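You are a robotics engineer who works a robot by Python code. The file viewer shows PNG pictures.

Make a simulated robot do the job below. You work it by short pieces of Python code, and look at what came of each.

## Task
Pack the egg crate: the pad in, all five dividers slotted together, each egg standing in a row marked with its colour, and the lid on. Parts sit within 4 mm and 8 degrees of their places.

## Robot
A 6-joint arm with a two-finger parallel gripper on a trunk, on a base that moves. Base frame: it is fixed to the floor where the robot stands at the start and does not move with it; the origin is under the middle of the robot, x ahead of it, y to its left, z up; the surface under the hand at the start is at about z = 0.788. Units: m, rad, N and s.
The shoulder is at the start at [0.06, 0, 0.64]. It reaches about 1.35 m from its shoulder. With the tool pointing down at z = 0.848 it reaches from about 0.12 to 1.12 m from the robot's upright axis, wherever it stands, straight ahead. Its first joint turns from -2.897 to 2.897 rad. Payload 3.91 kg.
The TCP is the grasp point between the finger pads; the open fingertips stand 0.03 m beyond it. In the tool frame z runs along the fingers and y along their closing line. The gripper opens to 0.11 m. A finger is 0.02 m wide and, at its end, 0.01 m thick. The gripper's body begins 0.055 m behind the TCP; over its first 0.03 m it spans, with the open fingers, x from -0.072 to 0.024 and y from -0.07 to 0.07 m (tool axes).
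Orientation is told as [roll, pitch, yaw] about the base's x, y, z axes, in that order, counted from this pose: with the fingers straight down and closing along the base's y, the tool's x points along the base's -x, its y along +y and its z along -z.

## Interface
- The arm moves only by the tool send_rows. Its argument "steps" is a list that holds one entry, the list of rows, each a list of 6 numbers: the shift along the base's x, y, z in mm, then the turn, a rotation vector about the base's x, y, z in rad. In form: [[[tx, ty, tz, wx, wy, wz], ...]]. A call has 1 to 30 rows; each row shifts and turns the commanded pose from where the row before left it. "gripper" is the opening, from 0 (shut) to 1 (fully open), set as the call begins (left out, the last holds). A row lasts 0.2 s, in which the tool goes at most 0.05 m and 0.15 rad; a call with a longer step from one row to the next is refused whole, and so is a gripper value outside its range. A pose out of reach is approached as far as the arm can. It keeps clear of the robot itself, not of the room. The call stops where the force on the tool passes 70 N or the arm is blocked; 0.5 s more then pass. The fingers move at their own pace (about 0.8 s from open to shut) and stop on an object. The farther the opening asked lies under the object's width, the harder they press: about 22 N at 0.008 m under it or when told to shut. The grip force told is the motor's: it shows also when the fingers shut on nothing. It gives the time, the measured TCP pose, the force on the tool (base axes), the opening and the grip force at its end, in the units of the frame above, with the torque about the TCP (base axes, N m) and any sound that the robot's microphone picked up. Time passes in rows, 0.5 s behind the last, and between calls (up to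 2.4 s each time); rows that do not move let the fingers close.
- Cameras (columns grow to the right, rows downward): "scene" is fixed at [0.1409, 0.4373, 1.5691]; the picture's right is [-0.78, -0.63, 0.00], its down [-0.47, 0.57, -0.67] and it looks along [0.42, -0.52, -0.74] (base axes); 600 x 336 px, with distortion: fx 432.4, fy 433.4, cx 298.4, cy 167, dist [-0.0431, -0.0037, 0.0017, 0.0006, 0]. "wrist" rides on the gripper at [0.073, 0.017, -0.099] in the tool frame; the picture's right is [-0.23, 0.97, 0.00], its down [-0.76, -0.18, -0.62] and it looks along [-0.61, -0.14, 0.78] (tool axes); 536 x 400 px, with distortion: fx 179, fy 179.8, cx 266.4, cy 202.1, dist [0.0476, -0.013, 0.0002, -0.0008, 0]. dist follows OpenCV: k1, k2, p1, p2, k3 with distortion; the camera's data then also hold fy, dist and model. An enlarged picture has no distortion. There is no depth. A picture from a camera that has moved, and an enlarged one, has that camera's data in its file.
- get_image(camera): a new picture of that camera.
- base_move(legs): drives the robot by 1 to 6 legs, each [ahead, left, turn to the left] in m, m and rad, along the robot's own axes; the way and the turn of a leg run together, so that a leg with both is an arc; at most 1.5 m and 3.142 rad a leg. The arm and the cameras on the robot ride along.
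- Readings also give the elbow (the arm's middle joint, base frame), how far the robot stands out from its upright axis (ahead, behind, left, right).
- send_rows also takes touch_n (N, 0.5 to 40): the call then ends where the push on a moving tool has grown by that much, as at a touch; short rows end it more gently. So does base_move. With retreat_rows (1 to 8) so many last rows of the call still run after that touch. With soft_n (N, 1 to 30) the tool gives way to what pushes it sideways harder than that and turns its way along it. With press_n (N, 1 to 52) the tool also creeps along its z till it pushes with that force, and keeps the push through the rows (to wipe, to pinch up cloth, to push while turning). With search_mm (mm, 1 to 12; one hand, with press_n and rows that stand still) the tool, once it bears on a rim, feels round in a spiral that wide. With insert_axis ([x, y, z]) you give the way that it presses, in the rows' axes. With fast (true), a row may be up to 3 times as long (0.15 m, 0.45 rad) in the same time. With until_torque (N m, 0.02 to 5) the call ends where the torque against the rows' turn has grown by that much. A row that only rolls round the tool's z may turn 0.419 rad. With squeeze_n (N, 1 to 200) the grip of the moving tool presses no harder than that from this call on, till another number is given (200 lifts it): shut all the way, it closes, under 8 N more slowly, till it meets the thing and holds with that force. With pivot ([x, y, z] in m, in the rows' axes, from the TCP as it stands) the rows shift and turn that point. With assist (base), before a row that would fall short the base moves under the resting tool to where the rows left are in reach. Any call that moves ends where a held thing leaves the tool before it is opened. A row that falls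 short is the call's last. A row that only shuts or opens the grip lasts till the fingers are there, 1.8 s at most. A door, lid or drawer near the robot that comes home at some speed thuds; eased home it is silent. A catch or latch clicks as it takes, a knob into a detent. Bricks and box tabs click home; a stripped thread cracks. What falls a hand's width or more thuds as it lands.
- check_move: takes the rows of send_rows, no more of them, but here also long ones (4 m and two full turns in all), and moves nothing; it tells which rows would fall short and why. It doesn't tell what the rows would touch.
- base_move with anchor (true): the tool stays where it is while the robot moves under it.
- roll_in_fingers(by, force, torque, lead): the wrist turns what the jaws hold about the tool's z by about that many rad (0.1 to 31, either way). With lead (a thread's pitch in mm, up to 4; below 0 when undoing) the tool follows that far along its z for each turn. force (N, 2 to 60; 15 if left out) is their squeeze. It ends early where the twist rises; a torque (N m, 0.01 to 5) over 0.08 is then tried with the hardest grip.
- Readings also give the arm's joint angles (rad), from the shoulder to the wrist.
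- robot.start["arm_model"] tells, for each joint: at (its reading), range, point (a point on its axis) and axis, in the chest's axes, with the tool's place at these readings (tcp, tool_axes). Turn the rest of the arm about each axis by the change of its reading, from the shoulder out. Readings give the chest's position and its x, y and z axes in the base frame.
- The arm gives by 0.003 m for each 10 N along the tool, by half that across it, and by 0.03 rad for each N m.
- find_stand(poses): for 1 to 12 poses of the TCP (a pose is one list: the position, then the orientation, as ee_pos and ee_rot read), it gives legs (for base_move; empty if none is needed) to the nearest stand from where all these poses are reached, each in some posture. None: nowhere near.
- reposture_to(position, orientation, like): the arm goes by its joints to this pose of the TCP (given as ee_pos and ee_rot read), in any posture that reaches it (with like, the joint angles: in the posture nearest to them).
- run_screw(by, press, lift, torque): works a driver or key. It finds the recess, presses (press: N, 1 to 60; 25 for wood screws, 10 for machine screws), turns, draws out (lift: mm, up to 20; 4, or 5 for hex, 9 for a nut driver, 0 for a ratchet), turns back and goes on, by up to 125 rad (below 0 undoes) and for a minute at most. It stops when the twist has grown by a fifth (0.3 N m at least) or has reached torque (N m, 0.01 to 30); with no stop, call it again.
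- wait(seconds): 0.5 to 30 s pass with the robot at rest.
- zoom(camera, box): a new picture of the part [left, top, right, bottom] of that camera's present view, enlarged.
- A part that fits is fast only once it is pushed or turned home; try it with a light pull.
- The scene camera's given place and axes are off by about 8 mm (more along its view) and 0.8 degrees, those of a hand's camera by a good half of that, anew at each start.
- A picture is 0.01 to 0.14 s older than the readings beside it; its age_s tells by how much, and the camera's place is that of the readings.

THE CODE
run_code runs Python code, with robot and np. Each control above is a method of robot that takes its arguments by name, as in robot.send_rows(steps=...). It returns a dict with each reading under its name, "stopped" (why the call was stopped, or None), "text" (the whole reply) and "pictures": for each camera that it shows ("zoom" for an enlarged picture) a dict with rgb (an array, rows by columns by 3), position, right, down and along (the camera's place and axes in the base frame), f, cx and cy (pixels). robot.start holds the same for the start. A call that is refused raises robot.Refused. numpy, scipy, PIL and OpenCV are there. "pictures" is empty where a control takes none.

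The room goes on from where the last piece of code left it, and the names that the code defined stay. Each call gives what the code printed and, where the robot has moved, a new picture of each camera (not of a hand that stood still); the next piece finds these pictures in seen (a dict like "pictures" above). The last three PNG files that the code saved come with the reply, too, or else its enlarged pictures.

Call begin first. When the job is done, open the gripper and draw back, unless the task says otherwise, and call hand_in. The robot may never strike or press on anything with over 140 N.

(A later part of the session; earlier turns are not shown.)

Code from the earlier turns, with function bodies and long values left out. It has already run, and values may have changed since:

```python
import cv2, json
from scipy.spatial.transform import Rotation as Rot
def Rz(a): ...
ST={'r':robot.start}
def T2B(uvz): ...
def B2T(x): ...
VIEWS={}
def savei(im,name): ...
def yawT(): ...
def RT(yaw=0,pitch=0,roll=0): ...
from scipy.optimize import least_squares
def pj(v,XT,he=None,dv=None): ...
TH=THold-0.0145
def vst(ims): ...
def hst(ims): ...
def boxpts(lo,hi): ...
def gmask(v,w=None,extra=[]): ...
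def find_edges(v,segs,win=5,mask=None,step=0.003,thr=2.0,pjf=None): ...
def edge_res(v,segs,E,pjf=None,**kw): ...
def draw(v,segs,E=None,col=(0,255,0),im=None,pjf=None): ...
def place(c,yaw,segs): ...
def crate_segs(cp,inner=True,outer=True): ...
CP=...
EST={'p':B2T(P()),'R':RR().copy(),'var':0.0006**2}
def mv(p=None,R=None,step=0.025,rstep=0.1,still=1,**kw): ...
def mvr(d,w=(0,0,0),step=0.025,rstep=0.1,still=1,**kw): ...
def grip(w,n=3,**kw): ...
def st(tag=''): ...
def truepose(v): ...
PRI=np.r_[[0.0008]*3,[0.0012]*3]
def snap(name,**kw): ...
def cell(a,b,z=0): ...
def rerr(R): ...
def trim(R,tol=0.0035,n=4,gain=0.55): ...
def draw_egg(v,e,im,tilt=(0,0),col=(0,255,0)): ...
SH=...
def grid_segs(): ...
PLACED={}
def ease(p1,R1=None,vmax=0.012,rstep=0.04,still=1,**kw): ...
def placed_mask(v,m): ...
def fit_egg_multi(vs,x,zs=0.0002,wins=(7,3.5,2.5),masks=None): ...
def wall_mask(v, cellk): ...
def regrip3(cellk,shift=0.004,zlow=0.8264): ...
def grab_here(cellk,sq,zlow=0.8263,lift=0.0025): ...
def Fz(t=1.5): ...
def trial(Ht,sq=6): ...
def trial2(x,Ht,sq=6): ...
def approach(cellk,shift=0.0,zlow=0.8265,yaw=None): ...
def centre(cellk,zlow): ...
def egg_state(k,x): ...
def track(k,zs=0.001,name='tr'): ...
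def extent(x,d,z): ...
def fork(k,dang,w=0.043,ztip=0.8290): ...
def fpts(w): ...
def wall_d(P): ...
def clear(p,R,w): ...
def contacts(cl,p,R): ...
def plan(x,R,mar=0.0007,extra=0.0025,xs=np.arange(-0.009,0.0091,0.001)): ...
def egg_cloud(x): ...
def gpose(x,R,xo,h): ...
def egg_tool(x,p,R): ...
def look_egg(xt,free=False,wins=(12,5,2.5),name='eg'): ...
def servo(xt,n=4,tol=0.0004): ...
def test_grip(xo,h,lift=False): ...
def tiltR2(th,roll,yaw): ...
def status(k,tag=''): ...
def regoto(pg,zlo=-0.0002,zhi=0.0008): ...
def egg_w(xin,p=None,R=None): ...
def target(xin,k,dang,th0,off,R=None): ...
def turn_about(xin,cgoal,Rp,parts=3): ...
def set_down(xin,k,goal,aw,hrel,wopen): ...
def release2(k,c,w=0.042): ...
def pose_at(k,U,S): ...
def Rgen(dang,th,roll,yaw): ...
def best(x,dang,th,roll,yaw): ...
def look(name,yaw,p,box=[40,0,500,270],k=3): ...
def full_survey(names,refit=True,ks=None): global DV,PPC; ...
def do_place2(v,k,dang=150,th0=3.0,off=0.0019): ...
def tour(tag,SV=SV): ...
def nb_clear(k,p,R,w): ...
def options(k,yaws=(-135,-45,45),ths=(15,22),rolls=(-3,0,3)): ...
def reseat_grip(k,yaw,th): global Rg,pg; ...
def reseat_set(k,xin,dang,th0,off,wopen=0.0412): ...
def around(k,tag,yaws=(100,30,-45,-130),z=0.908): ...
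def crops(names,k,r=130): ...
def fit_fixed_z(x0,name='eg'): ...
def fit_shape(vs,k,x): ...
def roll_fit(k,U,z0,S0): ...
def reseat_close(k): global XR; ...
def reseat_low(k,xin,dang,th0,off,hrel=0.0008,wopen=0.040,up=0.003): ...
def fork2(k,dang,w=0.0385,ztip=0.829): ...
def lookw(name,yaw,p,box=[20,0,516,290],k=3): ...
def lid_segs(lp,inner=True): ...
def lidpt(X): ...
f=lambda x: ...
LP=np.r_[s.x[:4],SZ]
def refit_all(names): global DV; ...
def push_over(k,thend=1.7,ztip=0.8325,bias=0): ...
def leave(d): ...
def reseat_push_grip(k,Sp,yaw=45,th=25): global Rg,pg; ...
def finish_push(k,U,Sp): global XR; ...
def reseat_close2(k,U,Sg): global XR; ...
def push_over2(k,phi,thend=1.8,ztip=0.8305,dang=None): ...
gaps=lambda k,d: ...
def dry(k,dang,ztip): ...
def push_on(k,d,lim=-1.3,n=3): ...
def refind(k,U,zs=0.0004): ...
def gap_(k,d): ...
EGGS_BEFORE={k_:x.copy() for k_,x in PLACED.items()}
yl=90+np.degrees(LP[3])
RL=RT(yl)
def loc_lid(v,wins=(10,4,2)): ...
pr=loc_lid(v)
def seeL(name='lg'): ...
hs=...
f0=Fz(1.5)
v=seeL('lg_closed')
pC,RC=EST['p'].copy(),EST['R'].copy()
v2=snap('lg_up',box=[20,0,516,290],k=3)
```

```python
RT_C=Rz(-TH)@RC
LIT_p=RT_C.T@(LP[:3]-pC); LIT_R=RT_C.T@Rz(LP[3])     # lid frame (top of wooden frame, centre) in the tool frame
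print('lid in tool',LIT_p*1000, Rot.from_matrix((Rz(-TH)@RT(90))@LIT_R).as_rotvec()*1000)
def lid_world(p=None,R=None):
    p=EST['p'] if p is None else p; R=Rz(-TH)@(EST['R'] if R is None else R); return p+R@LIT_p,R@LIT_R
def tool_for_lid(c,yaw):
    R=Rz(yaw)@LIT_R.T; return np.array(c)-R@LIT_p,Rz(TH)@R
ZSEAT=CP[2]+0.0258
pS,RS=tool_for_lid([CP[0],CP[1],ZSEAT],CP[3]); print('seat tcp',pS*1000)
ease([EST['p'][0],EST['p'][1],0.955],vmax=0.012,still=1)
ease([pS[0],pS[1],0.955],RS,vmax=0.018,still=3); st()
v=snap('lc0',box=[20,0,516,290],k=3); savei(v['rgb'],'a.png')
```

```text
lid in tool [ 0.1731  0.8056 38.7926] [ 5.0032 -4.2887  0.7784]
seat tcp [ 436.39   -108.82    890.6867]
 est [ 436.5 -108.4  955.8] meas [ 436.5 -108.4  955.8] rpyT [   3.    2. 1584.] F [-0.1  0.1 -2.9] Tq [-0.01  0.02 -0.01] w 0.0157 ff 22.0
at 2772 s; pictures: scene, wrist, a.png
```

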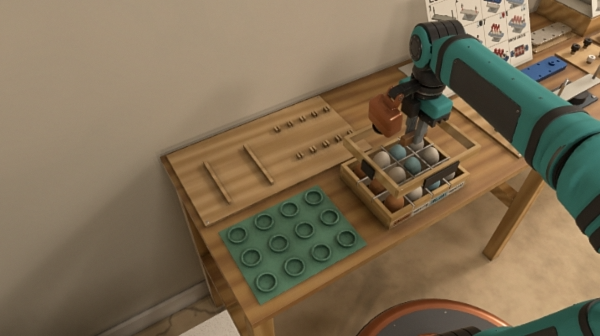

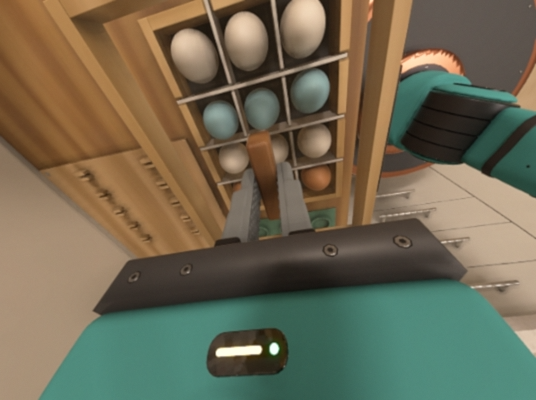

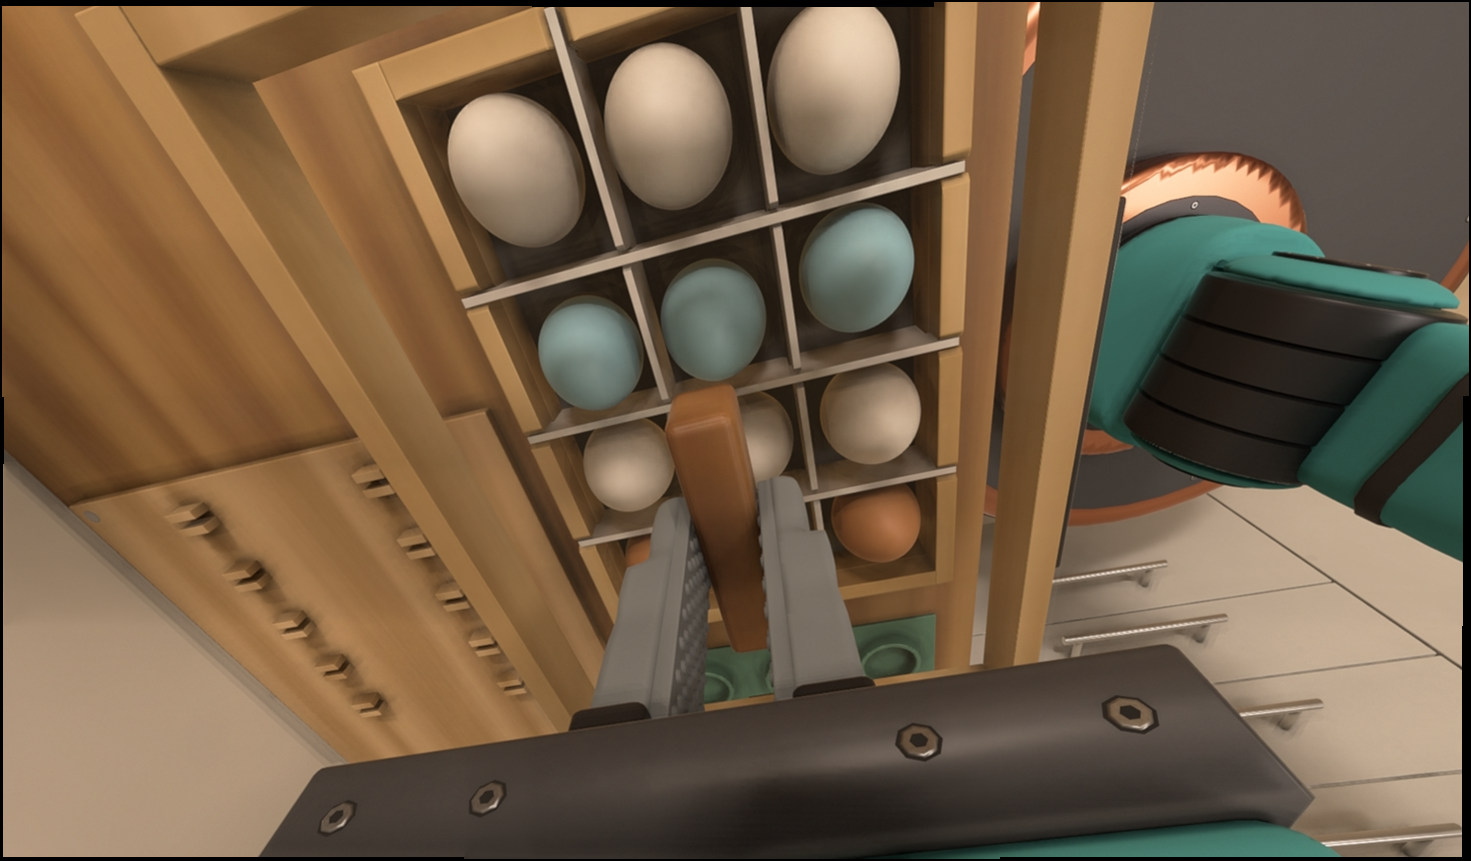

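```python
HL=0.0258
def lid_local(h=None):
    h=HL if h is None else h
    hu,hv,w=LP[4:7]; S=[]
    for o,z in ((0,0),(-w,0),(-w,-h)):
        for s in (-1,1):
            for a,b in ((-0.105,-0.055),(-0.055,0.055),(0.055,0.105)):
                if o==0 and a==-0.055: continue
                S.append([[s*(hu+o),a,z],[s*(hu+o),b,z]])
            for a,b in ((-0.078,-0.026),(-0.026,0.026),(0.026,0.078)):
                if o==0 and a==-0.026: continue
                S.append([[a,s*(hv+o),z],[b,s*(hv+o),z]])
    return np.array(S)
def lid_boxes():
    hu,hv,w=LP[4:7]
    B=[((s*hu-(w if s>0 else 0),-hv,-HL),(s*hu+(0 if s>0 else w),hv,0)) for s in (-1,1)]+[((-hu,s*hv-(w if s>0 else 0),-HL),(hu,s*hv+(0 if s>0 else w),0)) for s in (-1,1)]
    return B
def lid_mask(v,c,R,m,frame=True):
    B=[((-0.009,-0.036,0),(0.009,0.036,0.027))]+(lid_boxes() if frame else [])
    for lo,hi in B:
        uv=pj(v,c+boxpts(lo,hi)@R.T); cv2.fillConvexPoly(m,cv2.convexHull(np.clip(uv,-2e4,2e4).astype(np.int32)),1)
    return cv2.dilate(m,np.ones((5,5),np.uint8))
def see_lid(name='lc',upd_lit=True,freeh=False,quiet=False):
    global LIT_p,LIT_R
    v=snap(name,box=[20,0,516,290],k=3); v['dv']=np.zeros(6)
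    c,R=lid_world(*truepose(v)); m=lid_mask(v,c,R,gmask(v)); placed_mask(v,m)
    rim=crate_segs(CP); segs=np.concatenate([rim,grid_segs()]); best=None
    for dv0,wins in ((np.r_[T2B(EST['p']-truepose(v)[0]),0,0,0],(5,4,2)),(np.zeros(6),(6,4,2)),(np.zeros(6),(10,6,3,2))):
        v['dv']=dv0.copy()
        for win in wins:
            E=find_edges(v,segs,win=win,mask=m,step=0.004)
            s=least_squares(lambda dv: np.r_[edge_res(v,segs,E,dv=dv),dv/PRI],v['dv'],x_scale=0.001,loss='soft_l1' if win>4 else 'cauchy'); v['dv']=s.x
        sc=np.sum(np.abs(s.fun[:-6])<0.7)-0.5*np.sum((s.x/PRI)**2)
        if best is None or sc>best[0]: best=(sc,s,E)
    sc,s,E=best; v['dv']=s.x; p,Rt=truepose(v); EST['p']=p.copy(); EST['R']=Rt.copy(); EST['var']=0.0002**2
    c0,R0_=lid_world(); m2=lid_mask(v,c0,R0_,gmask(v),frame=False); x=np.zeros(7)
    sg=lambda x: c0+x[:3]+lid_local(HL+x[6])@(Rot.from_rotvec(x[3:6]).as_matrix()@R0_).T
    pri=np.r_[0.002,0.002,0.001,0.01,0.01,0.01,0.003 if freeh else 0.00002]
    for win in (6,3,2):
        E2=find_edges(v,sg(x),win=win,mask=m2,step=0.003)
        s2=least_squares(lambda x: np.r_[edge_res(v,sg(x),E2),x/pri],x,x_scale=0.001,loss='cauchy'); x=s2.x
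    c=c0+x[:3]; R=Rot.from_rotvec(x[3:6]).as_matrix()@R0_
    cm=c-R[:,2]*(HL+0.004); e=(cm-CP[:3])@Rz(CP[3]); w=Rot.from_matrix(Rz(-CP[3])@R).as_rotvec()
    if not quiet: print('crate n',len(E),np.median(np.abs(s.fun[:-6])).round(2),'dv',(s.x*1000).round(1),'| lid n',len(E2),np.median(np.abs(s2.fun[:-7])).round(2),'dx',(x*1000).round(1))
    print('  tab-level offset',(e[:2]*1000).round(2),'frame gap',round((c[2]-HL-CP[2])*1000,1),'rot mrad',(w*1000).round(1))
    v['c'],v['R'],v['e'],v['wl'],v['x']=c,R,e,w,x
    v['im']=draw(v,sg(x),E2,col=(0,255,255),im=draw(v,segs,E)); return v
v=see_lid(freeh=True); savei(v['im'],'a.png')
```

```text
crate n 357 0.17 dv [-0.4  0.5  1.1 -0.   0.5  0.1] | lid n 262 0.17 dx [-0.2 -0.1  0.   0.8 -4.2 -0.7 -0.4]
  tab-level offset [0.09 0.75] frame gap 65.3 rot mrad [ 6.5 -5.2  6.2]
at 2772 s; pictures: a.png
```

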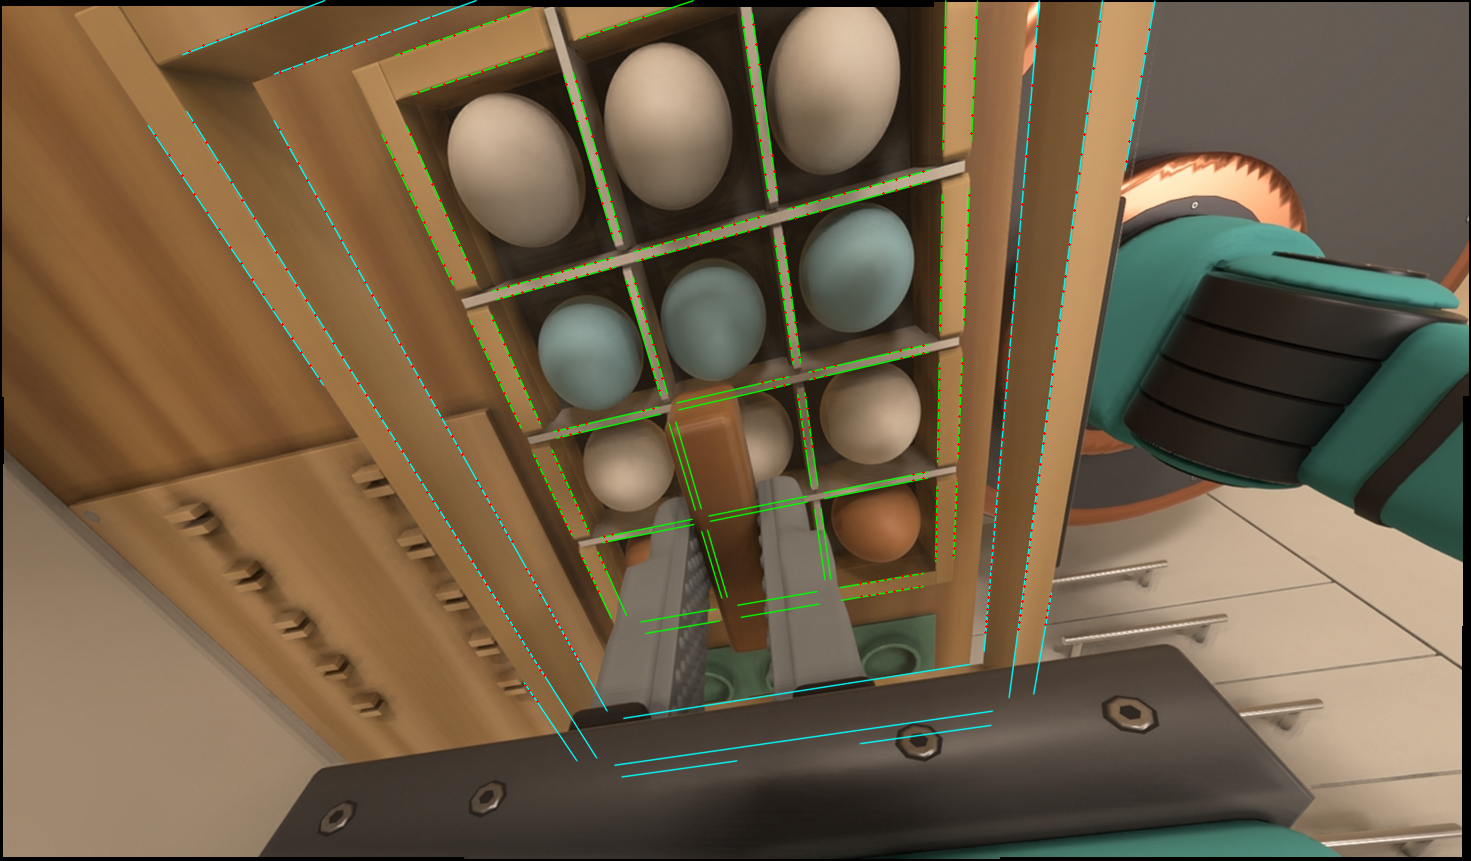

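```python
HL=0.0255
def lid_step(v,gap,gain=0.7,rg=0.55,step=0.002,**kw):
    dz=gap-(v['c'][2]-HL-CP[2]); w=-rg*np.where(np.abs(v['wl'])>0.0018,v['wl'],0); w=Rz(CP[3])@w
    d=-gain*(Rz(CP[3])@np.r_[v['e'][:2],0]); d=np.where(np.abs(d)>0.00012,d,0)-np.cross(w,[0,0,-0.068])*[1,1,0]; d[2]=dz
    return mvr(d,w,step=step,still=3,**kw)
lid_step(v,0.035,step=0.005); v=see_lid(freeh=True)
lid_step(v,0.020,step=0.003,touch_n=2); v=see_lid()
lid_step(v,0.014,step=0.002,touch_n=2); v=see_lid(); st()
savei(v['im'],'a.png')
```

```text
crate n 307 0.2 dv [-0.7 -1.  -0.2 -1.5  0.2 -0.3] | lid n 256 0.22 dx [-0.  -0.1  0.  -0.4 -0.6 -0.  -0. ]
  tab-level offset [-0.3 -0.2] frame gap 34.1 rot mrad [-2.8  5.6 -1.8]
crate n 265 0.19 dv [-0.2 -1.4 -0.1  0.2 -0.6  0. ] | lid n 267 0.2 dx [-0.1 -0.1  0.1  0.7 -2.3 -0.6 -0. ]
  tab-level offset [0.24 0.02] frame gap 20.3 rot mrad [-1.5  3.8 -2.8]
crate n 228 0.19 dv [-0.1 -0.3  0.6 -0.2  0.2  0.1] | lid n 267 0.2 dx [ 0.  -0.1  0.1  0.5 -0.6 -0.9  0. ]
  tab-level offset [0.61 0.57] frame gap 14.2 rot mrad [ 1.  -6.3 -3.1]
 est [ 436.6 -108.2  904.5] meas [ 437.4 -108.8  903.7] rpyT [  -1.    5. 1577.] F [ 0.3 -0.  -3.3] Tq [-0.03 -0.    0.02] w 0.0157 ff 22.1
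at 2778 s; pictures: scene, wrist, a.png
```

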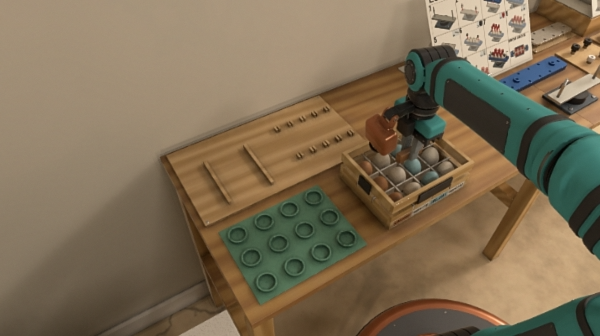

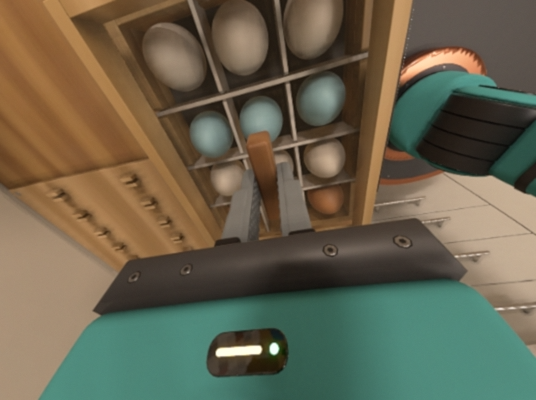

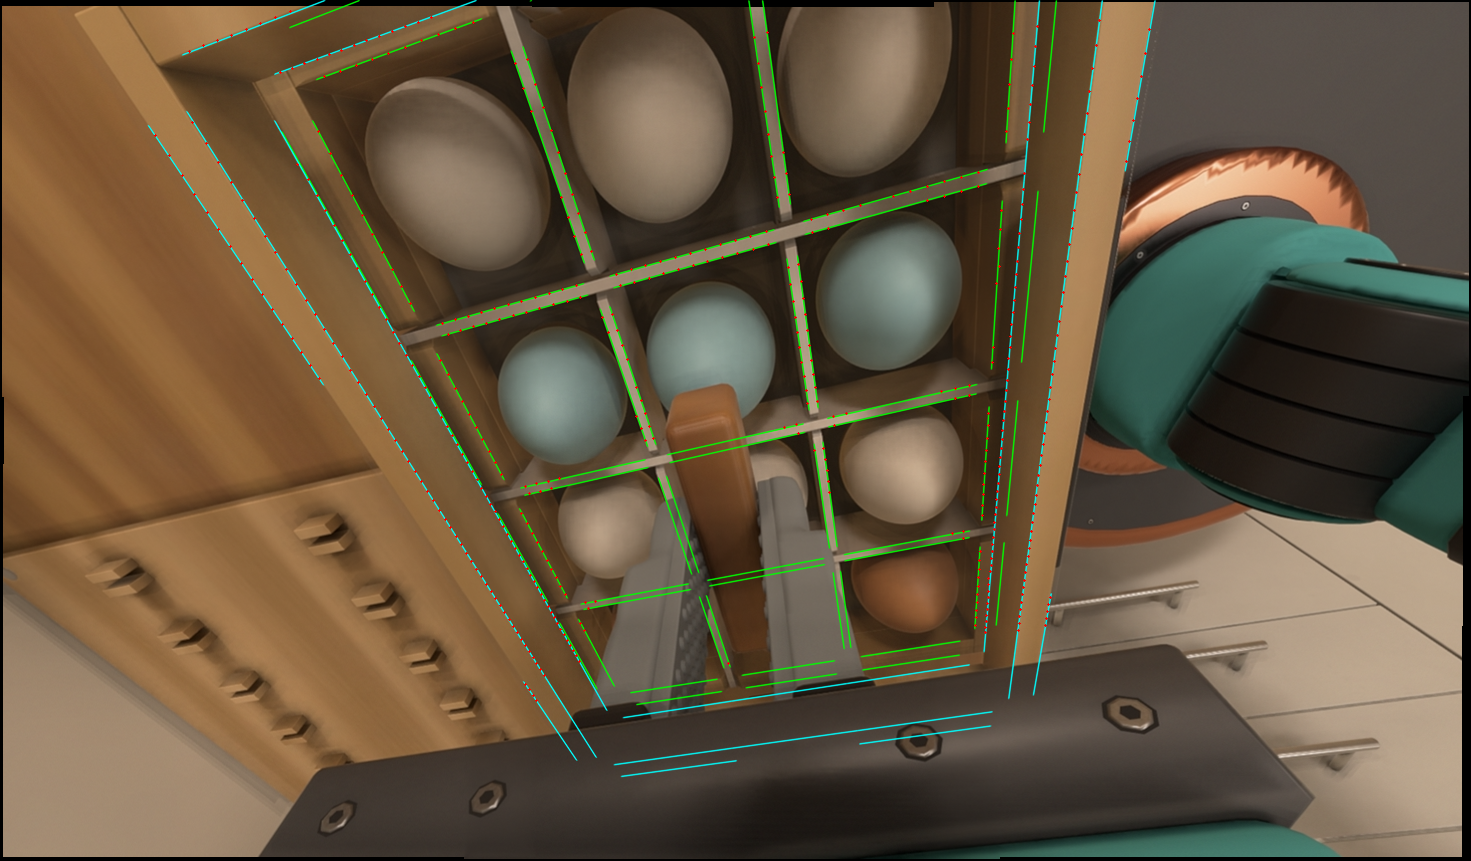

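```python
for i in range(5):
    lid_step(v,0.0125 if i<2 else 0.011,gain=0.6,rg=0.3,step=0.001,touch_n=2); v=see_lid(quiet=True)
    if i>=2 and np.abs(v['e'][:2]).max()<0.00035 and np.abs(v['wl'][:2]).max()<0.005 and abs(v['wl'][2])<0.004: break
st(); print(Fz(1.5))
z=robot.zoom(camera='scene',box=[330,120,490,240]); savei(z['pictures']['zoom']['rgb'],'b.png'); savei(cv2.resize(v['im'],None,fx=0.7,fy=0.7),'a.png')
```

```text
tab-level offset [-0.46 -0.58] frame gap 12.2 rot mrad [ 1.2 -9.2 -3.2]
  tab-level offset [-0.41 -0.7 ] frame gap 12.2 rot mrad [ 6.1 -0.1 -3.3]
  tab-level offset [-0.1   0.13] frame gap 11.3 rot mrad [ 6.6 -1.5 -3.1]
  tab-level offset [-0.12  0.18] frame gap 11.3 rot mrad [-1.8 -0.7  3. ]
 est [ 436.5 -108.4  901.6] meas [ 435.5 -108.5  901.8] rpyT [   8.    9. 1586.] F [-0.1  0.3 -2.9] Tq [0. 0. 0.] w 0.0157 ff 22.0
[ 0.16 -0.03 -3.19]
at 2784 s; pictures: scene, wrist, b.png, a.png
```

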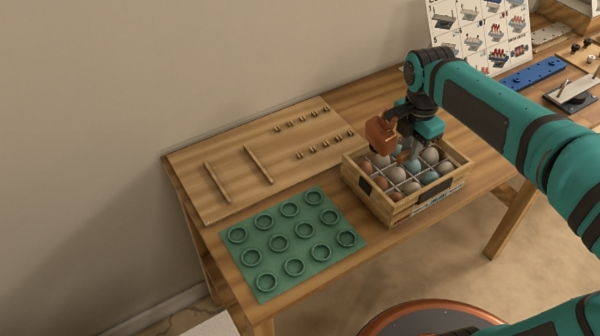

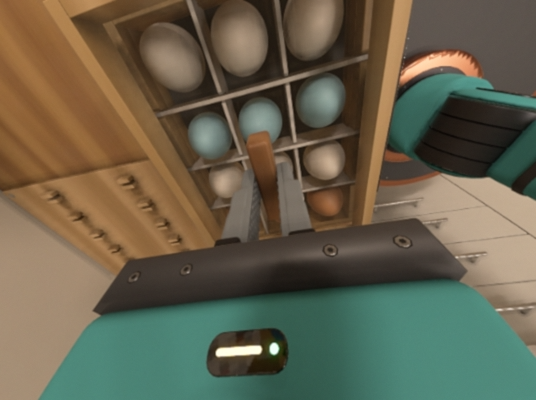

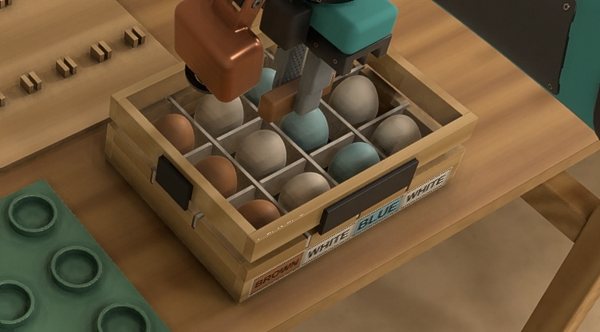

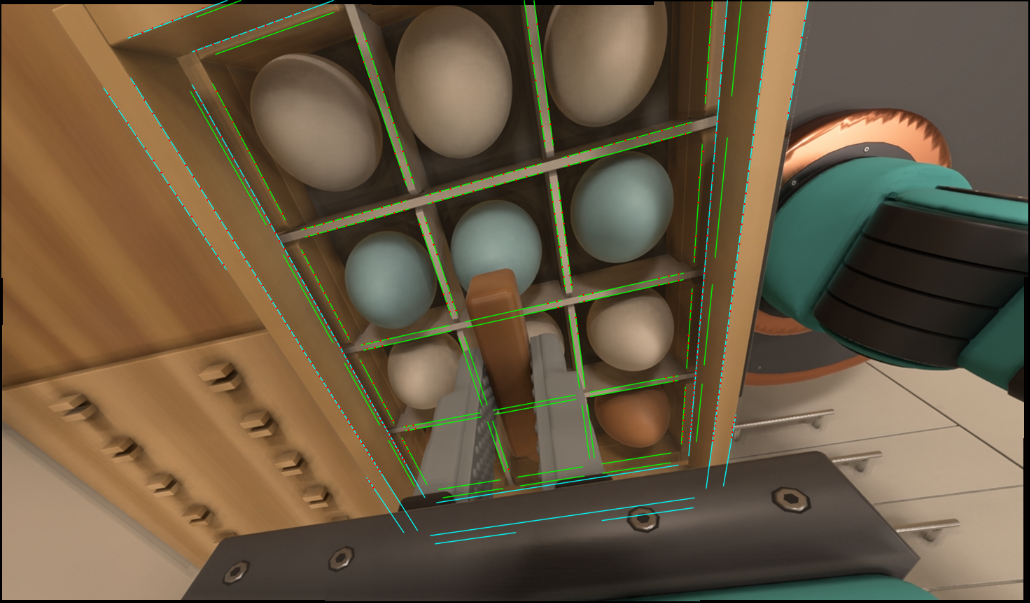

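```python
for gap in (0.0085,0.006,0.004,0.002):
    dz=gap-(v['c'][2]-HL-CP[2]); dd=-0.4*(Rz(CP[3])@np.r_[v['e'][:2],0]); dd=np.where(np.abs(v['e'])>0.0003,dd,0); dd[2]=dz
    r_=mvr(dd,step=0.0007,still=3,touch_n=1.5); v=see_lid(quiet=True); f=Fz(1); print('   F',f,'Tq',B2T(ST['r']['wrist_torque']).round(2))
    if r_['stopped'] or f[2]>-2.3 or np.abs(f[:2]).max()>0.9: break
z=robot.zoom(camera='scene',box=[330,120,490,240]); savei(z['pictures']['zoom']['rgb'],'b.png'); savei(cv2.resize(v['im'],None,fx=0.7,fy=0.7),'a.png')
```

```text
tab-level offset [ 0.15 -0.52] frame gap 8.8 rot mrad [-2.1 -1.   2.5]
   F [-0.15 -0.12 -3.  ] Tq [-0.02  0.02 -0.02]
  tab-level offset [0.06 0.34] frame gap 5.6 rot mrad [-0.5  7.7  4.9]
   F [ 0.13 -0.37 -3.06] Tq [ 0.   -0.01 -0.01]
  tab-level offset [0.55 0.87] frame gap 4.4 rot mrad [-1.7 -1.1  3.4]
   F [-0.18 -0.27 -3.25] Tq [-0.01 -0.   -0.01]
  tab-level offset [-0.35 -0.07] frame gap 1.4 rot mrad [ 3.4 -6.2  3.6]
   F [ 0.13 -0.13 -3.07] Tq [ 0.13 -0.06  0.06]
at 2794 s; pictures: scene, wrist, b.png, a.png
```

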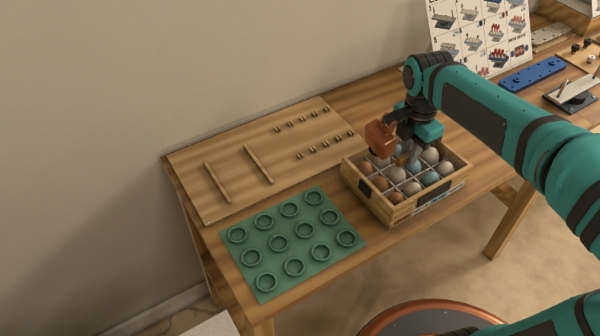

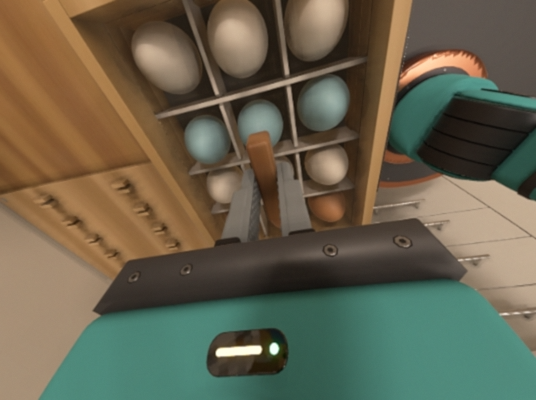

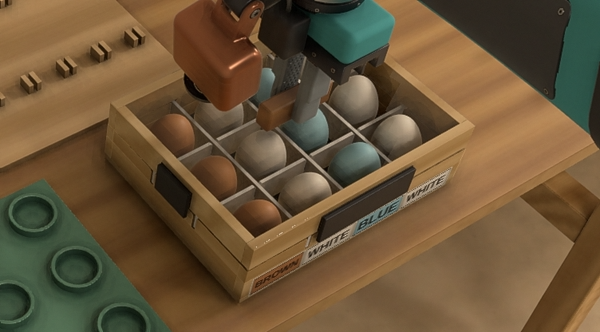

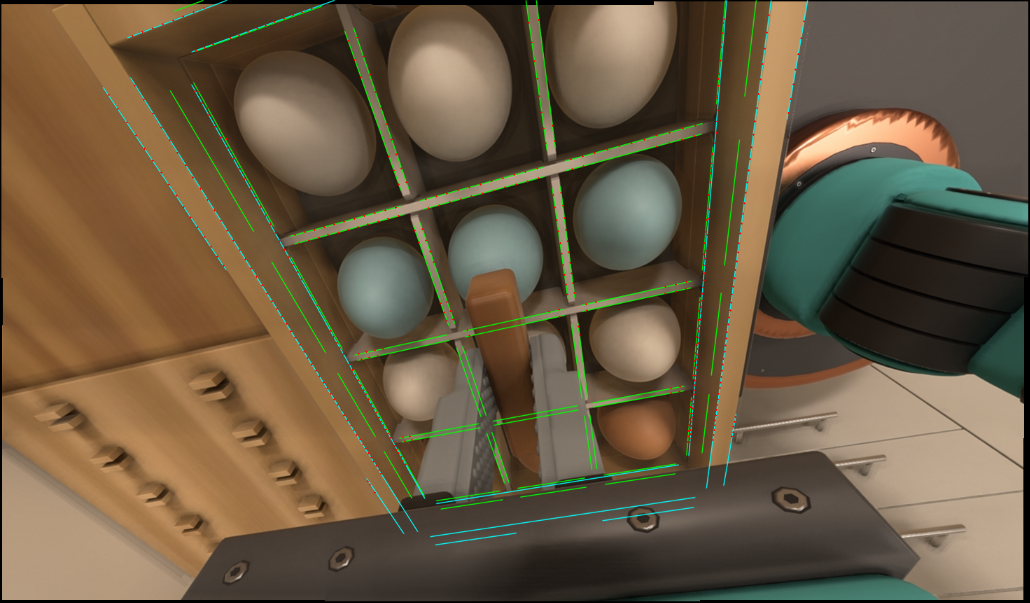

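```python
for i in range(7):
    r_=mvr([0,0,-0.0007],step=0.00035,still=3); f=Fz(1); v=see_lid(quiet=True); print('   F',f,'Tq',B2T(ST['r']['wrist_torque']).round(2))
    if r_['stopped'] or f[2]>0.3 or np.abs(f[:2]).max()>1.8: break
z=robot.zoom(camera='scene',box=[330,120,490,240]); savei(z['pictures']['zoom']['rgb'],'b.png'); savei(cv2.resize(v['im'],None,fx=0.7,fy=0.7),'a.png')
```

```text
tab-level offset [-0.    0.13] frame gap 1.2 rot mrad [ 1.9 -5.4  4. ]
   F [ 0.18  0.19 -2.33] Tq [ 0.13 -0.09 -0.02]
  tab-level offset [0.01 0.12] frame gap 0.7 rot mrad [ 2.6 -6.1  3.1]
   F [ 0.33  0.2  -1.62] Tq [ 0.1 -0.2  0. ]
  tab-level offset [-0.06 -0.37] frame gap 0.8 rot mrad [ 4.  -8.9  3.2]
   F [ 0.31  0.24 -1.46] Tq [ 0.14 -0.16  0.01]
  tab-level offset [0.14 0.07] frame gap 0.4 rot mrad [  4.8 -10.4   2.1]
   F [-0.58 -1.38  2.54] Tq [ 0.17 -0.15  0.07]
at 2803 s; pictures: scene, wrist, b.png, a.png
```

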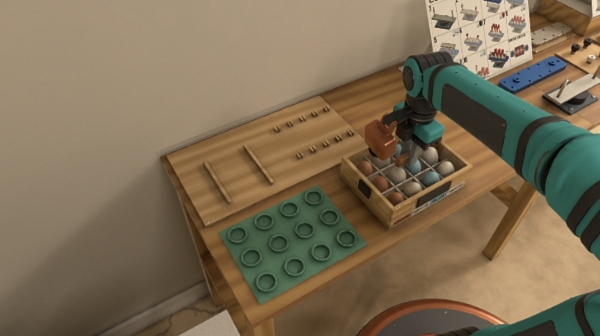

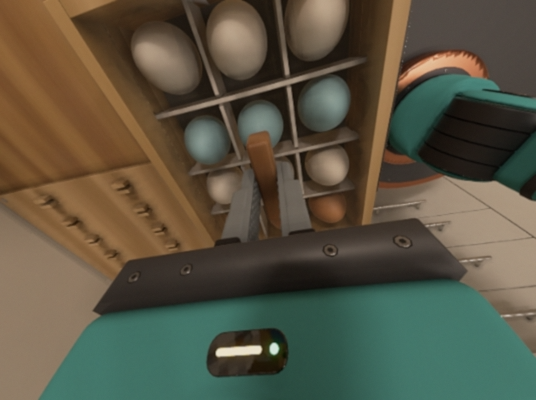

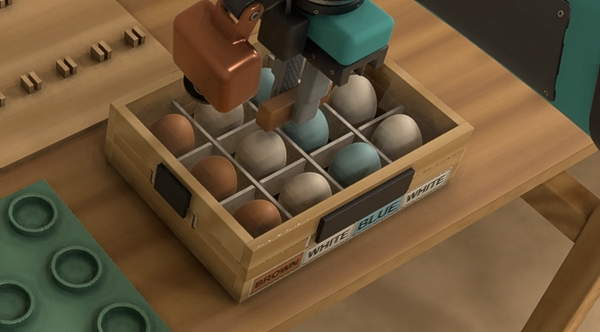

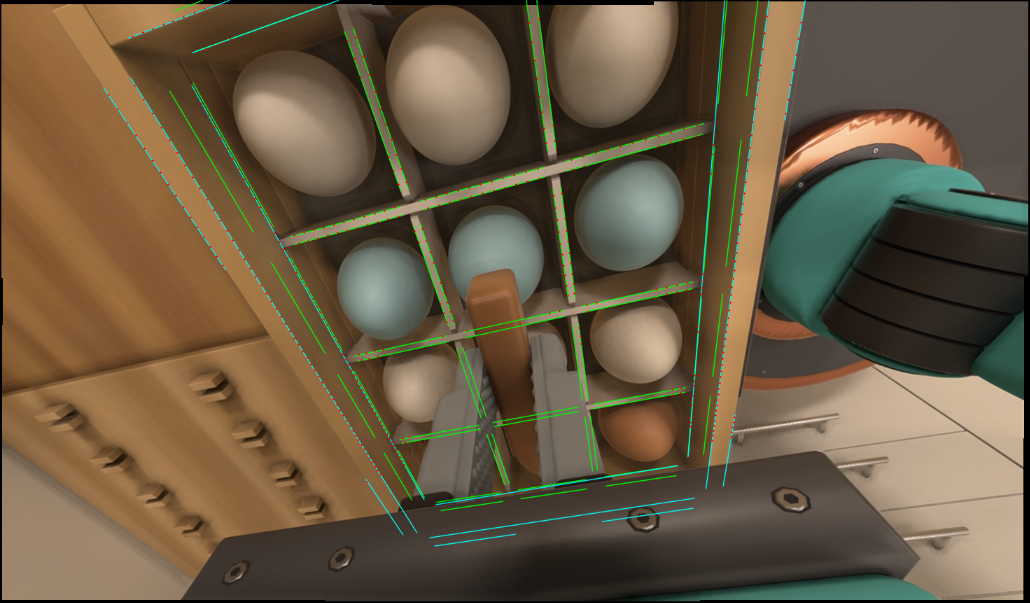

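```python
grip(0.034,n=6); st('open'); print(Fz(1))
mvr([0,0,0.012],step=0.003,still=0); mvr([0,0,0.04],step=0.008,still=2); st()
z=robot.zoom(camera='scene',box=[335,125,480,235]); savei(z['pictures']['zoom']['rgb'],'b.png')
v=snap('lz',box=[20,0,516,290],k=3); savei(v['rgb'],'a.png')
```

```text
open est [ 436.4 -108.8  890.8] meas [ 435.1 -109.3  890. ] rpyT [   8.   10. 1582.] F [-0.2 -0.  -0.2] Tq [-0.05 -0.02  0.03] w 0.0337 ff 0.2
[-0.03 -0.1  -0.1 ]
 est [ 436.3 -108.9  941.3] meas [ 436.2 -109.5  939. ] rpyT [   8.   10. 1582.] F [0.1 0.3 0.2] Tq [0.   0.02 0.03] w 0.0337 ff 0.0
at 2809 s; pictures: scene, wrist, b.png, a.png
```

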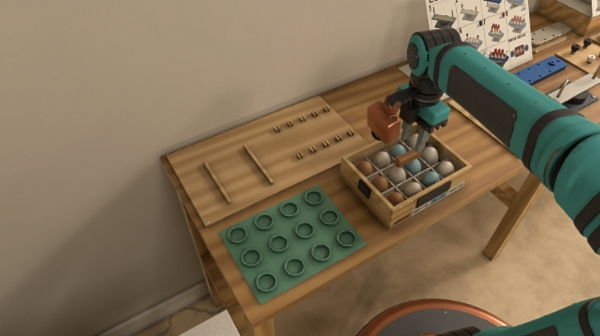

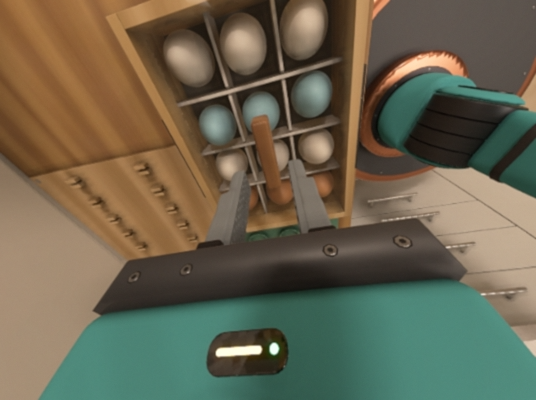

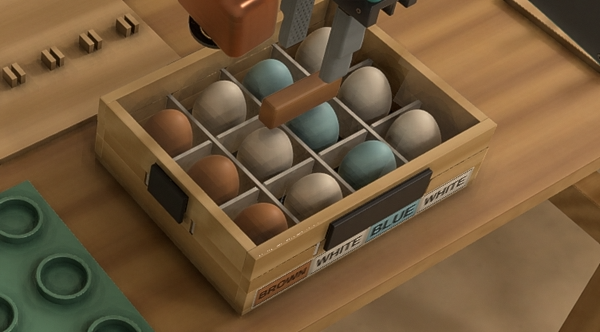

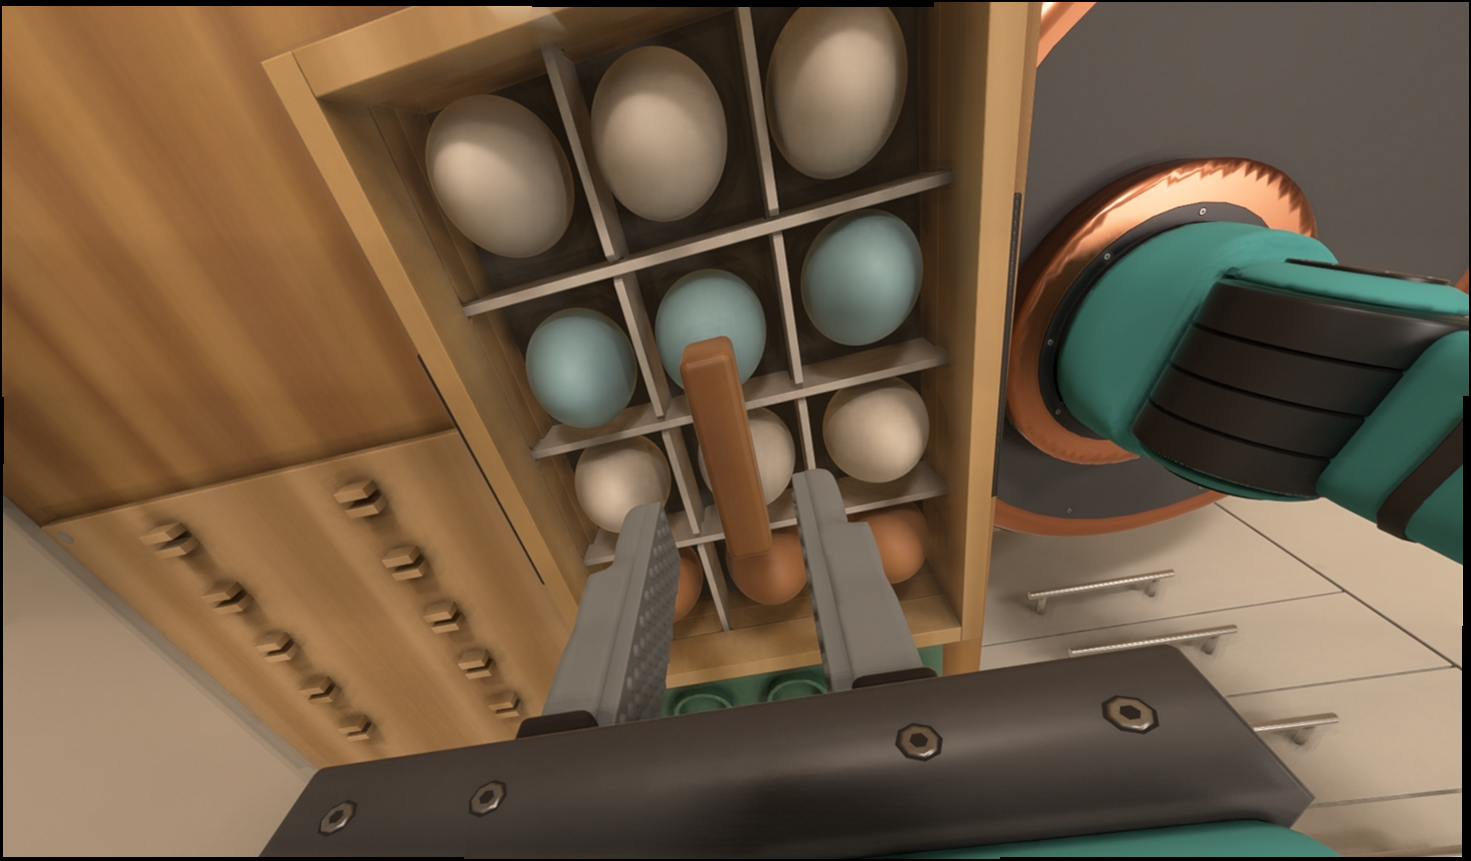

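```python
def tour_lid(tag,z=0.926):
    names=[]
    SVL=[(100,0.45,-0.05),(90,0.435,-0.15),(20,0.47,-0.06),(0,0.47,-0.16),(-70,0.435,-0.08),(-90,0.435,-0.18),(-158,0.40,-0.16),(-160,0.40,-0.06)]
    if abs(yawT()-100)>140: mv(None,RT((100+yawT())/2))
    for i,(yaw,u,v_) in enumerate(SVL):
        look(tag+str(i),yaw,[u,v_,z]); names.append(tag+str(i))
    return names
LC=np.r_[CP[0],CP[1],CP[2]+HL,0,0,CP[3]]
def lidpose(x): return x[:3],Rot.from_rotvec([x[3],x[4],0]).as_matrix()@Rz(x[5])
def survey_lid(names):
    global LC
    vs=[VIEWS[n] for n in names]; c,R=lidpose(LC); gs=grid_segs()
    top=lid_local(); top=top[top[:,0,2]==0]
    for v in vs:
        v['dv']=np.zeros(6); m=lid_mask(v,c,R,gmask(v)); placed_mask(v,m); m2=lid_mask(v,c,R,gmask(v),frame=False); ls=c+top@R.T
        for win in (9,5,3):
            E2=find_edges(v,ls,win=win,mask=m2,step=0.004)
            s=least_squares(lambda dv: np.r_[edge_res(v,ls,E2,dv=dv),dv/PRI],v['dv'],x_scale=0.001,loss='cauchy'); v['dv']=s.x
        v['El']=E2
        m=lid_mask(v,c,R,gmask(v)); placed_mask(v,m)
        for win in (4,2.5):
            E=find_edges(v,gs,win=win,mask=m,step=0.003)
            s=least_squares(lambda dv: np.r_[edge_res(v,gs,E,dv=dv),0.3*edge_res(v,ls,E2,dv=dv),dv/PRI],v['dv'],x_scale=0.001,loss='cauchy'); v['dv']=s.x
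        v['Eg']=E
    def f(z):
        c,R=lidpose(z[:6]); ls=c+top@R.T; out=[]
        for i,v in enumerate(vs):
            dv=z[6+6*i:12+6*i]; out+=[edge_res(v,gs,v['Eg'],dv=dv),edge_res(v,ls,v['El'],dv=dv),dv/PRI]
        return np.concatenate(out)
    s=least_squares(f,np.r_[LC,np.concatenate([v['dv'] for v in vs])],x_scale=0.001,loss='cauchy'); LC=s.x[:6].copy()
    for i,v in enumerate(vs): v['dv']=s.x[6+6*i:12+6*i].copy()
    print('n',len(s.fun),'med',np.median(np.abs(s.fun)).round(2),'lid rel crate mm',(((LC[:3]-CP[:3])@Rz(CP[3]))*1000).round(2),'(nominal z',HL*1000,') tilt mrad',(LC[3:5]*1000).round(1),'yaw mrad',round((LC[5]-CP[3])*1000,1))
    c,R=lidpose(LC)
    for k in list(PLACED):
        ms=[lid_mask(v,c,R,wall_mask(v,k)) for v in vs]; x,n,med=fit_egg_multi(vs,PLACED[k],zs=0.002,wins=(10,5,3,2.5),masks=ms); PLACED[k]=x; S,U,lv=egg_state(k,x); lb=egg_state(k,EGGS_BEFORE[k])[2]
        print(k,n,round(med,2),'z',round(x[2]*1000,1),'lean',np.degrees(lv).round(1),round(np.degrees(np.linalg.norm(lv)),1),'was',np.degrees(lb).round(1),'S',(S*1000).round(1),'U',(U*1000).round(1),'from cell',((x[:2]-cell(*k)[:2])*1000).round(1),round(np.linalg.norm(x[:2]-cell(*k)[:2])*1000,1))
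    ims=[]
    for v in vs:
        im=draw(v,c+top@R.T,col=(0,255,255))
        for k,x in PLACED.items(): im=draw_egg(v,np.r_[x[:3],SH],im,x[3:])
        ims.append(cv2.resize(im,None,fx=0.45,fy=0.45,interpolation=cv2.INTER_AREA))
    ims+=[ims[0]*0]*((-len(ims))%3)
    return vst([hst(ims[i:i+3]) for i in range(0,len(ims),3)])
names=tour_lid('q')
savei(survey_lid(names),'sv.png')
```

```text
n 3368 med 0.18 lid rel crate mm [ 0.44  0.48 25.93] (nominal z 25.5 ) tilt mrad [ 1.7 -0.6] yaw mrad 3.2
(1, 0.5) [53, 31, 45, 20, 42, 31, 25, 48] 0.21 z 811.1 lean [-1.8 -4. ] 4.4 was [-1.5 -4. ] S [-0.7 -2.1] U [-0.  -0.8] from cell [ 0.1 -2.7] 2.7
(0, 0.5) [28, 16, 40, 26, 44, 21, 25, 40] 0.19 z 811.2 lean [-2.7 -1.6] 3.1 was [-3.6 -1.6] S [-1.8 -1.5] U [-0.9 -1. ] from cell [-1.1 -2. ] 2.3
(-1, -0.5) [32, 40, 36, 36, 32, 53, 44, 18] 0.21 z 811.0 lean [ 0.  -5.2] 5.2 was [-0.3 -5. ] S [-0.6 -2.7] U [-0.6 -1. ] from cell [ 0.3 -3.4] 3.4
(-1, 0.5) [56, 27, 42, 23, 58, 59, 41, 48] 0.22 z 811.1 lean [-3.3 -2.6] 4.2 was [-3.6 -2.6] S [-2.  -1.6] U [-0.9 -0.8] from cell [-1.3 -2.1] 2.5
(-1, 1.5) [18, 17, 56, 12, 60, 0, 34, 48] 0.26 z 811.0 lean [-4.8 -5.6] 7.4 was [-4.9 -4.9] S [-1.6 -2.3] U [ 0.  -0.4] from cell [-1.1 -3. ] 3.2
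(1, 1.5) [43, 8, 40, 30, 55, 0, 16, 38] 0.2 z 810.6 lean [-5.2 -3.8] 6.5 was [-5.4 -4.1] S [-1.1 -1.8] U [ 0.7 -0.5] from cell [-0.6 -2.4] 2.4
(0, 1.5) [43, 11, 53, 42, 60, 0, 40, 60] 0.2 z 810.8 lean [-4.9 -5.5] 7.3 was [-5.1 -5.3] S [-1.7 -2. ] U [-0.  -0.1] from cell [-1.1 -2.6] 2.9
(-1, -1.5) [0, 52, 22, 60, 21, 37, 42, 11] 0.2 z 810.9 lean [ 6.2 -1. ] 6.3 was [ 6.  -0.6] S [ 2.5 -0.4] U [ 0.4 -0. ] from cell [ 3.9 -0.7] 3.9
(0, -1.5) [0, 60, 42, 60, 27, 52, 49, 29] 0.19 z 811.1 lean [ 5.3 -0.8] 5.3 was [ 3.1 -3.2] S [ 2.6 -1.2] U [ 0.8 -1. ] from cell [ 3.9 -1.6] 4.2
(1, -1.5) [0, 53, 37, 50, 10, 42, 53, 43] 0.22 z 811.0 lean [ 3.1 -6.7] 7.4 was [ 3.1 -6.6] S [ 0.6 -2.1] U [-0.4  0.2] from cell [ 1.7 -2.9] 3.4
(0, -0.5) [38, 35, 24, 38, 24, 23, 41, 24] 0.23 z 811.1 lean [3.5 4.7] 5.9 was [3.6 4.5] S [0.8 1.8] U [-0.4  0.2] from cell [2.  1.8] 2.7
(1, -0.5) [60, 44, 35, 46, 32, 56, 39, 43] 0.23 z 811.1 lean [-4.2  2.9] 5.1 was [-4.   3.1] S [-1.2  2.9] U [0.3 1.9] from cell [-0.5  2.8] 2.8
at 2832 s; pictures: scene, wrist, sv.png
```

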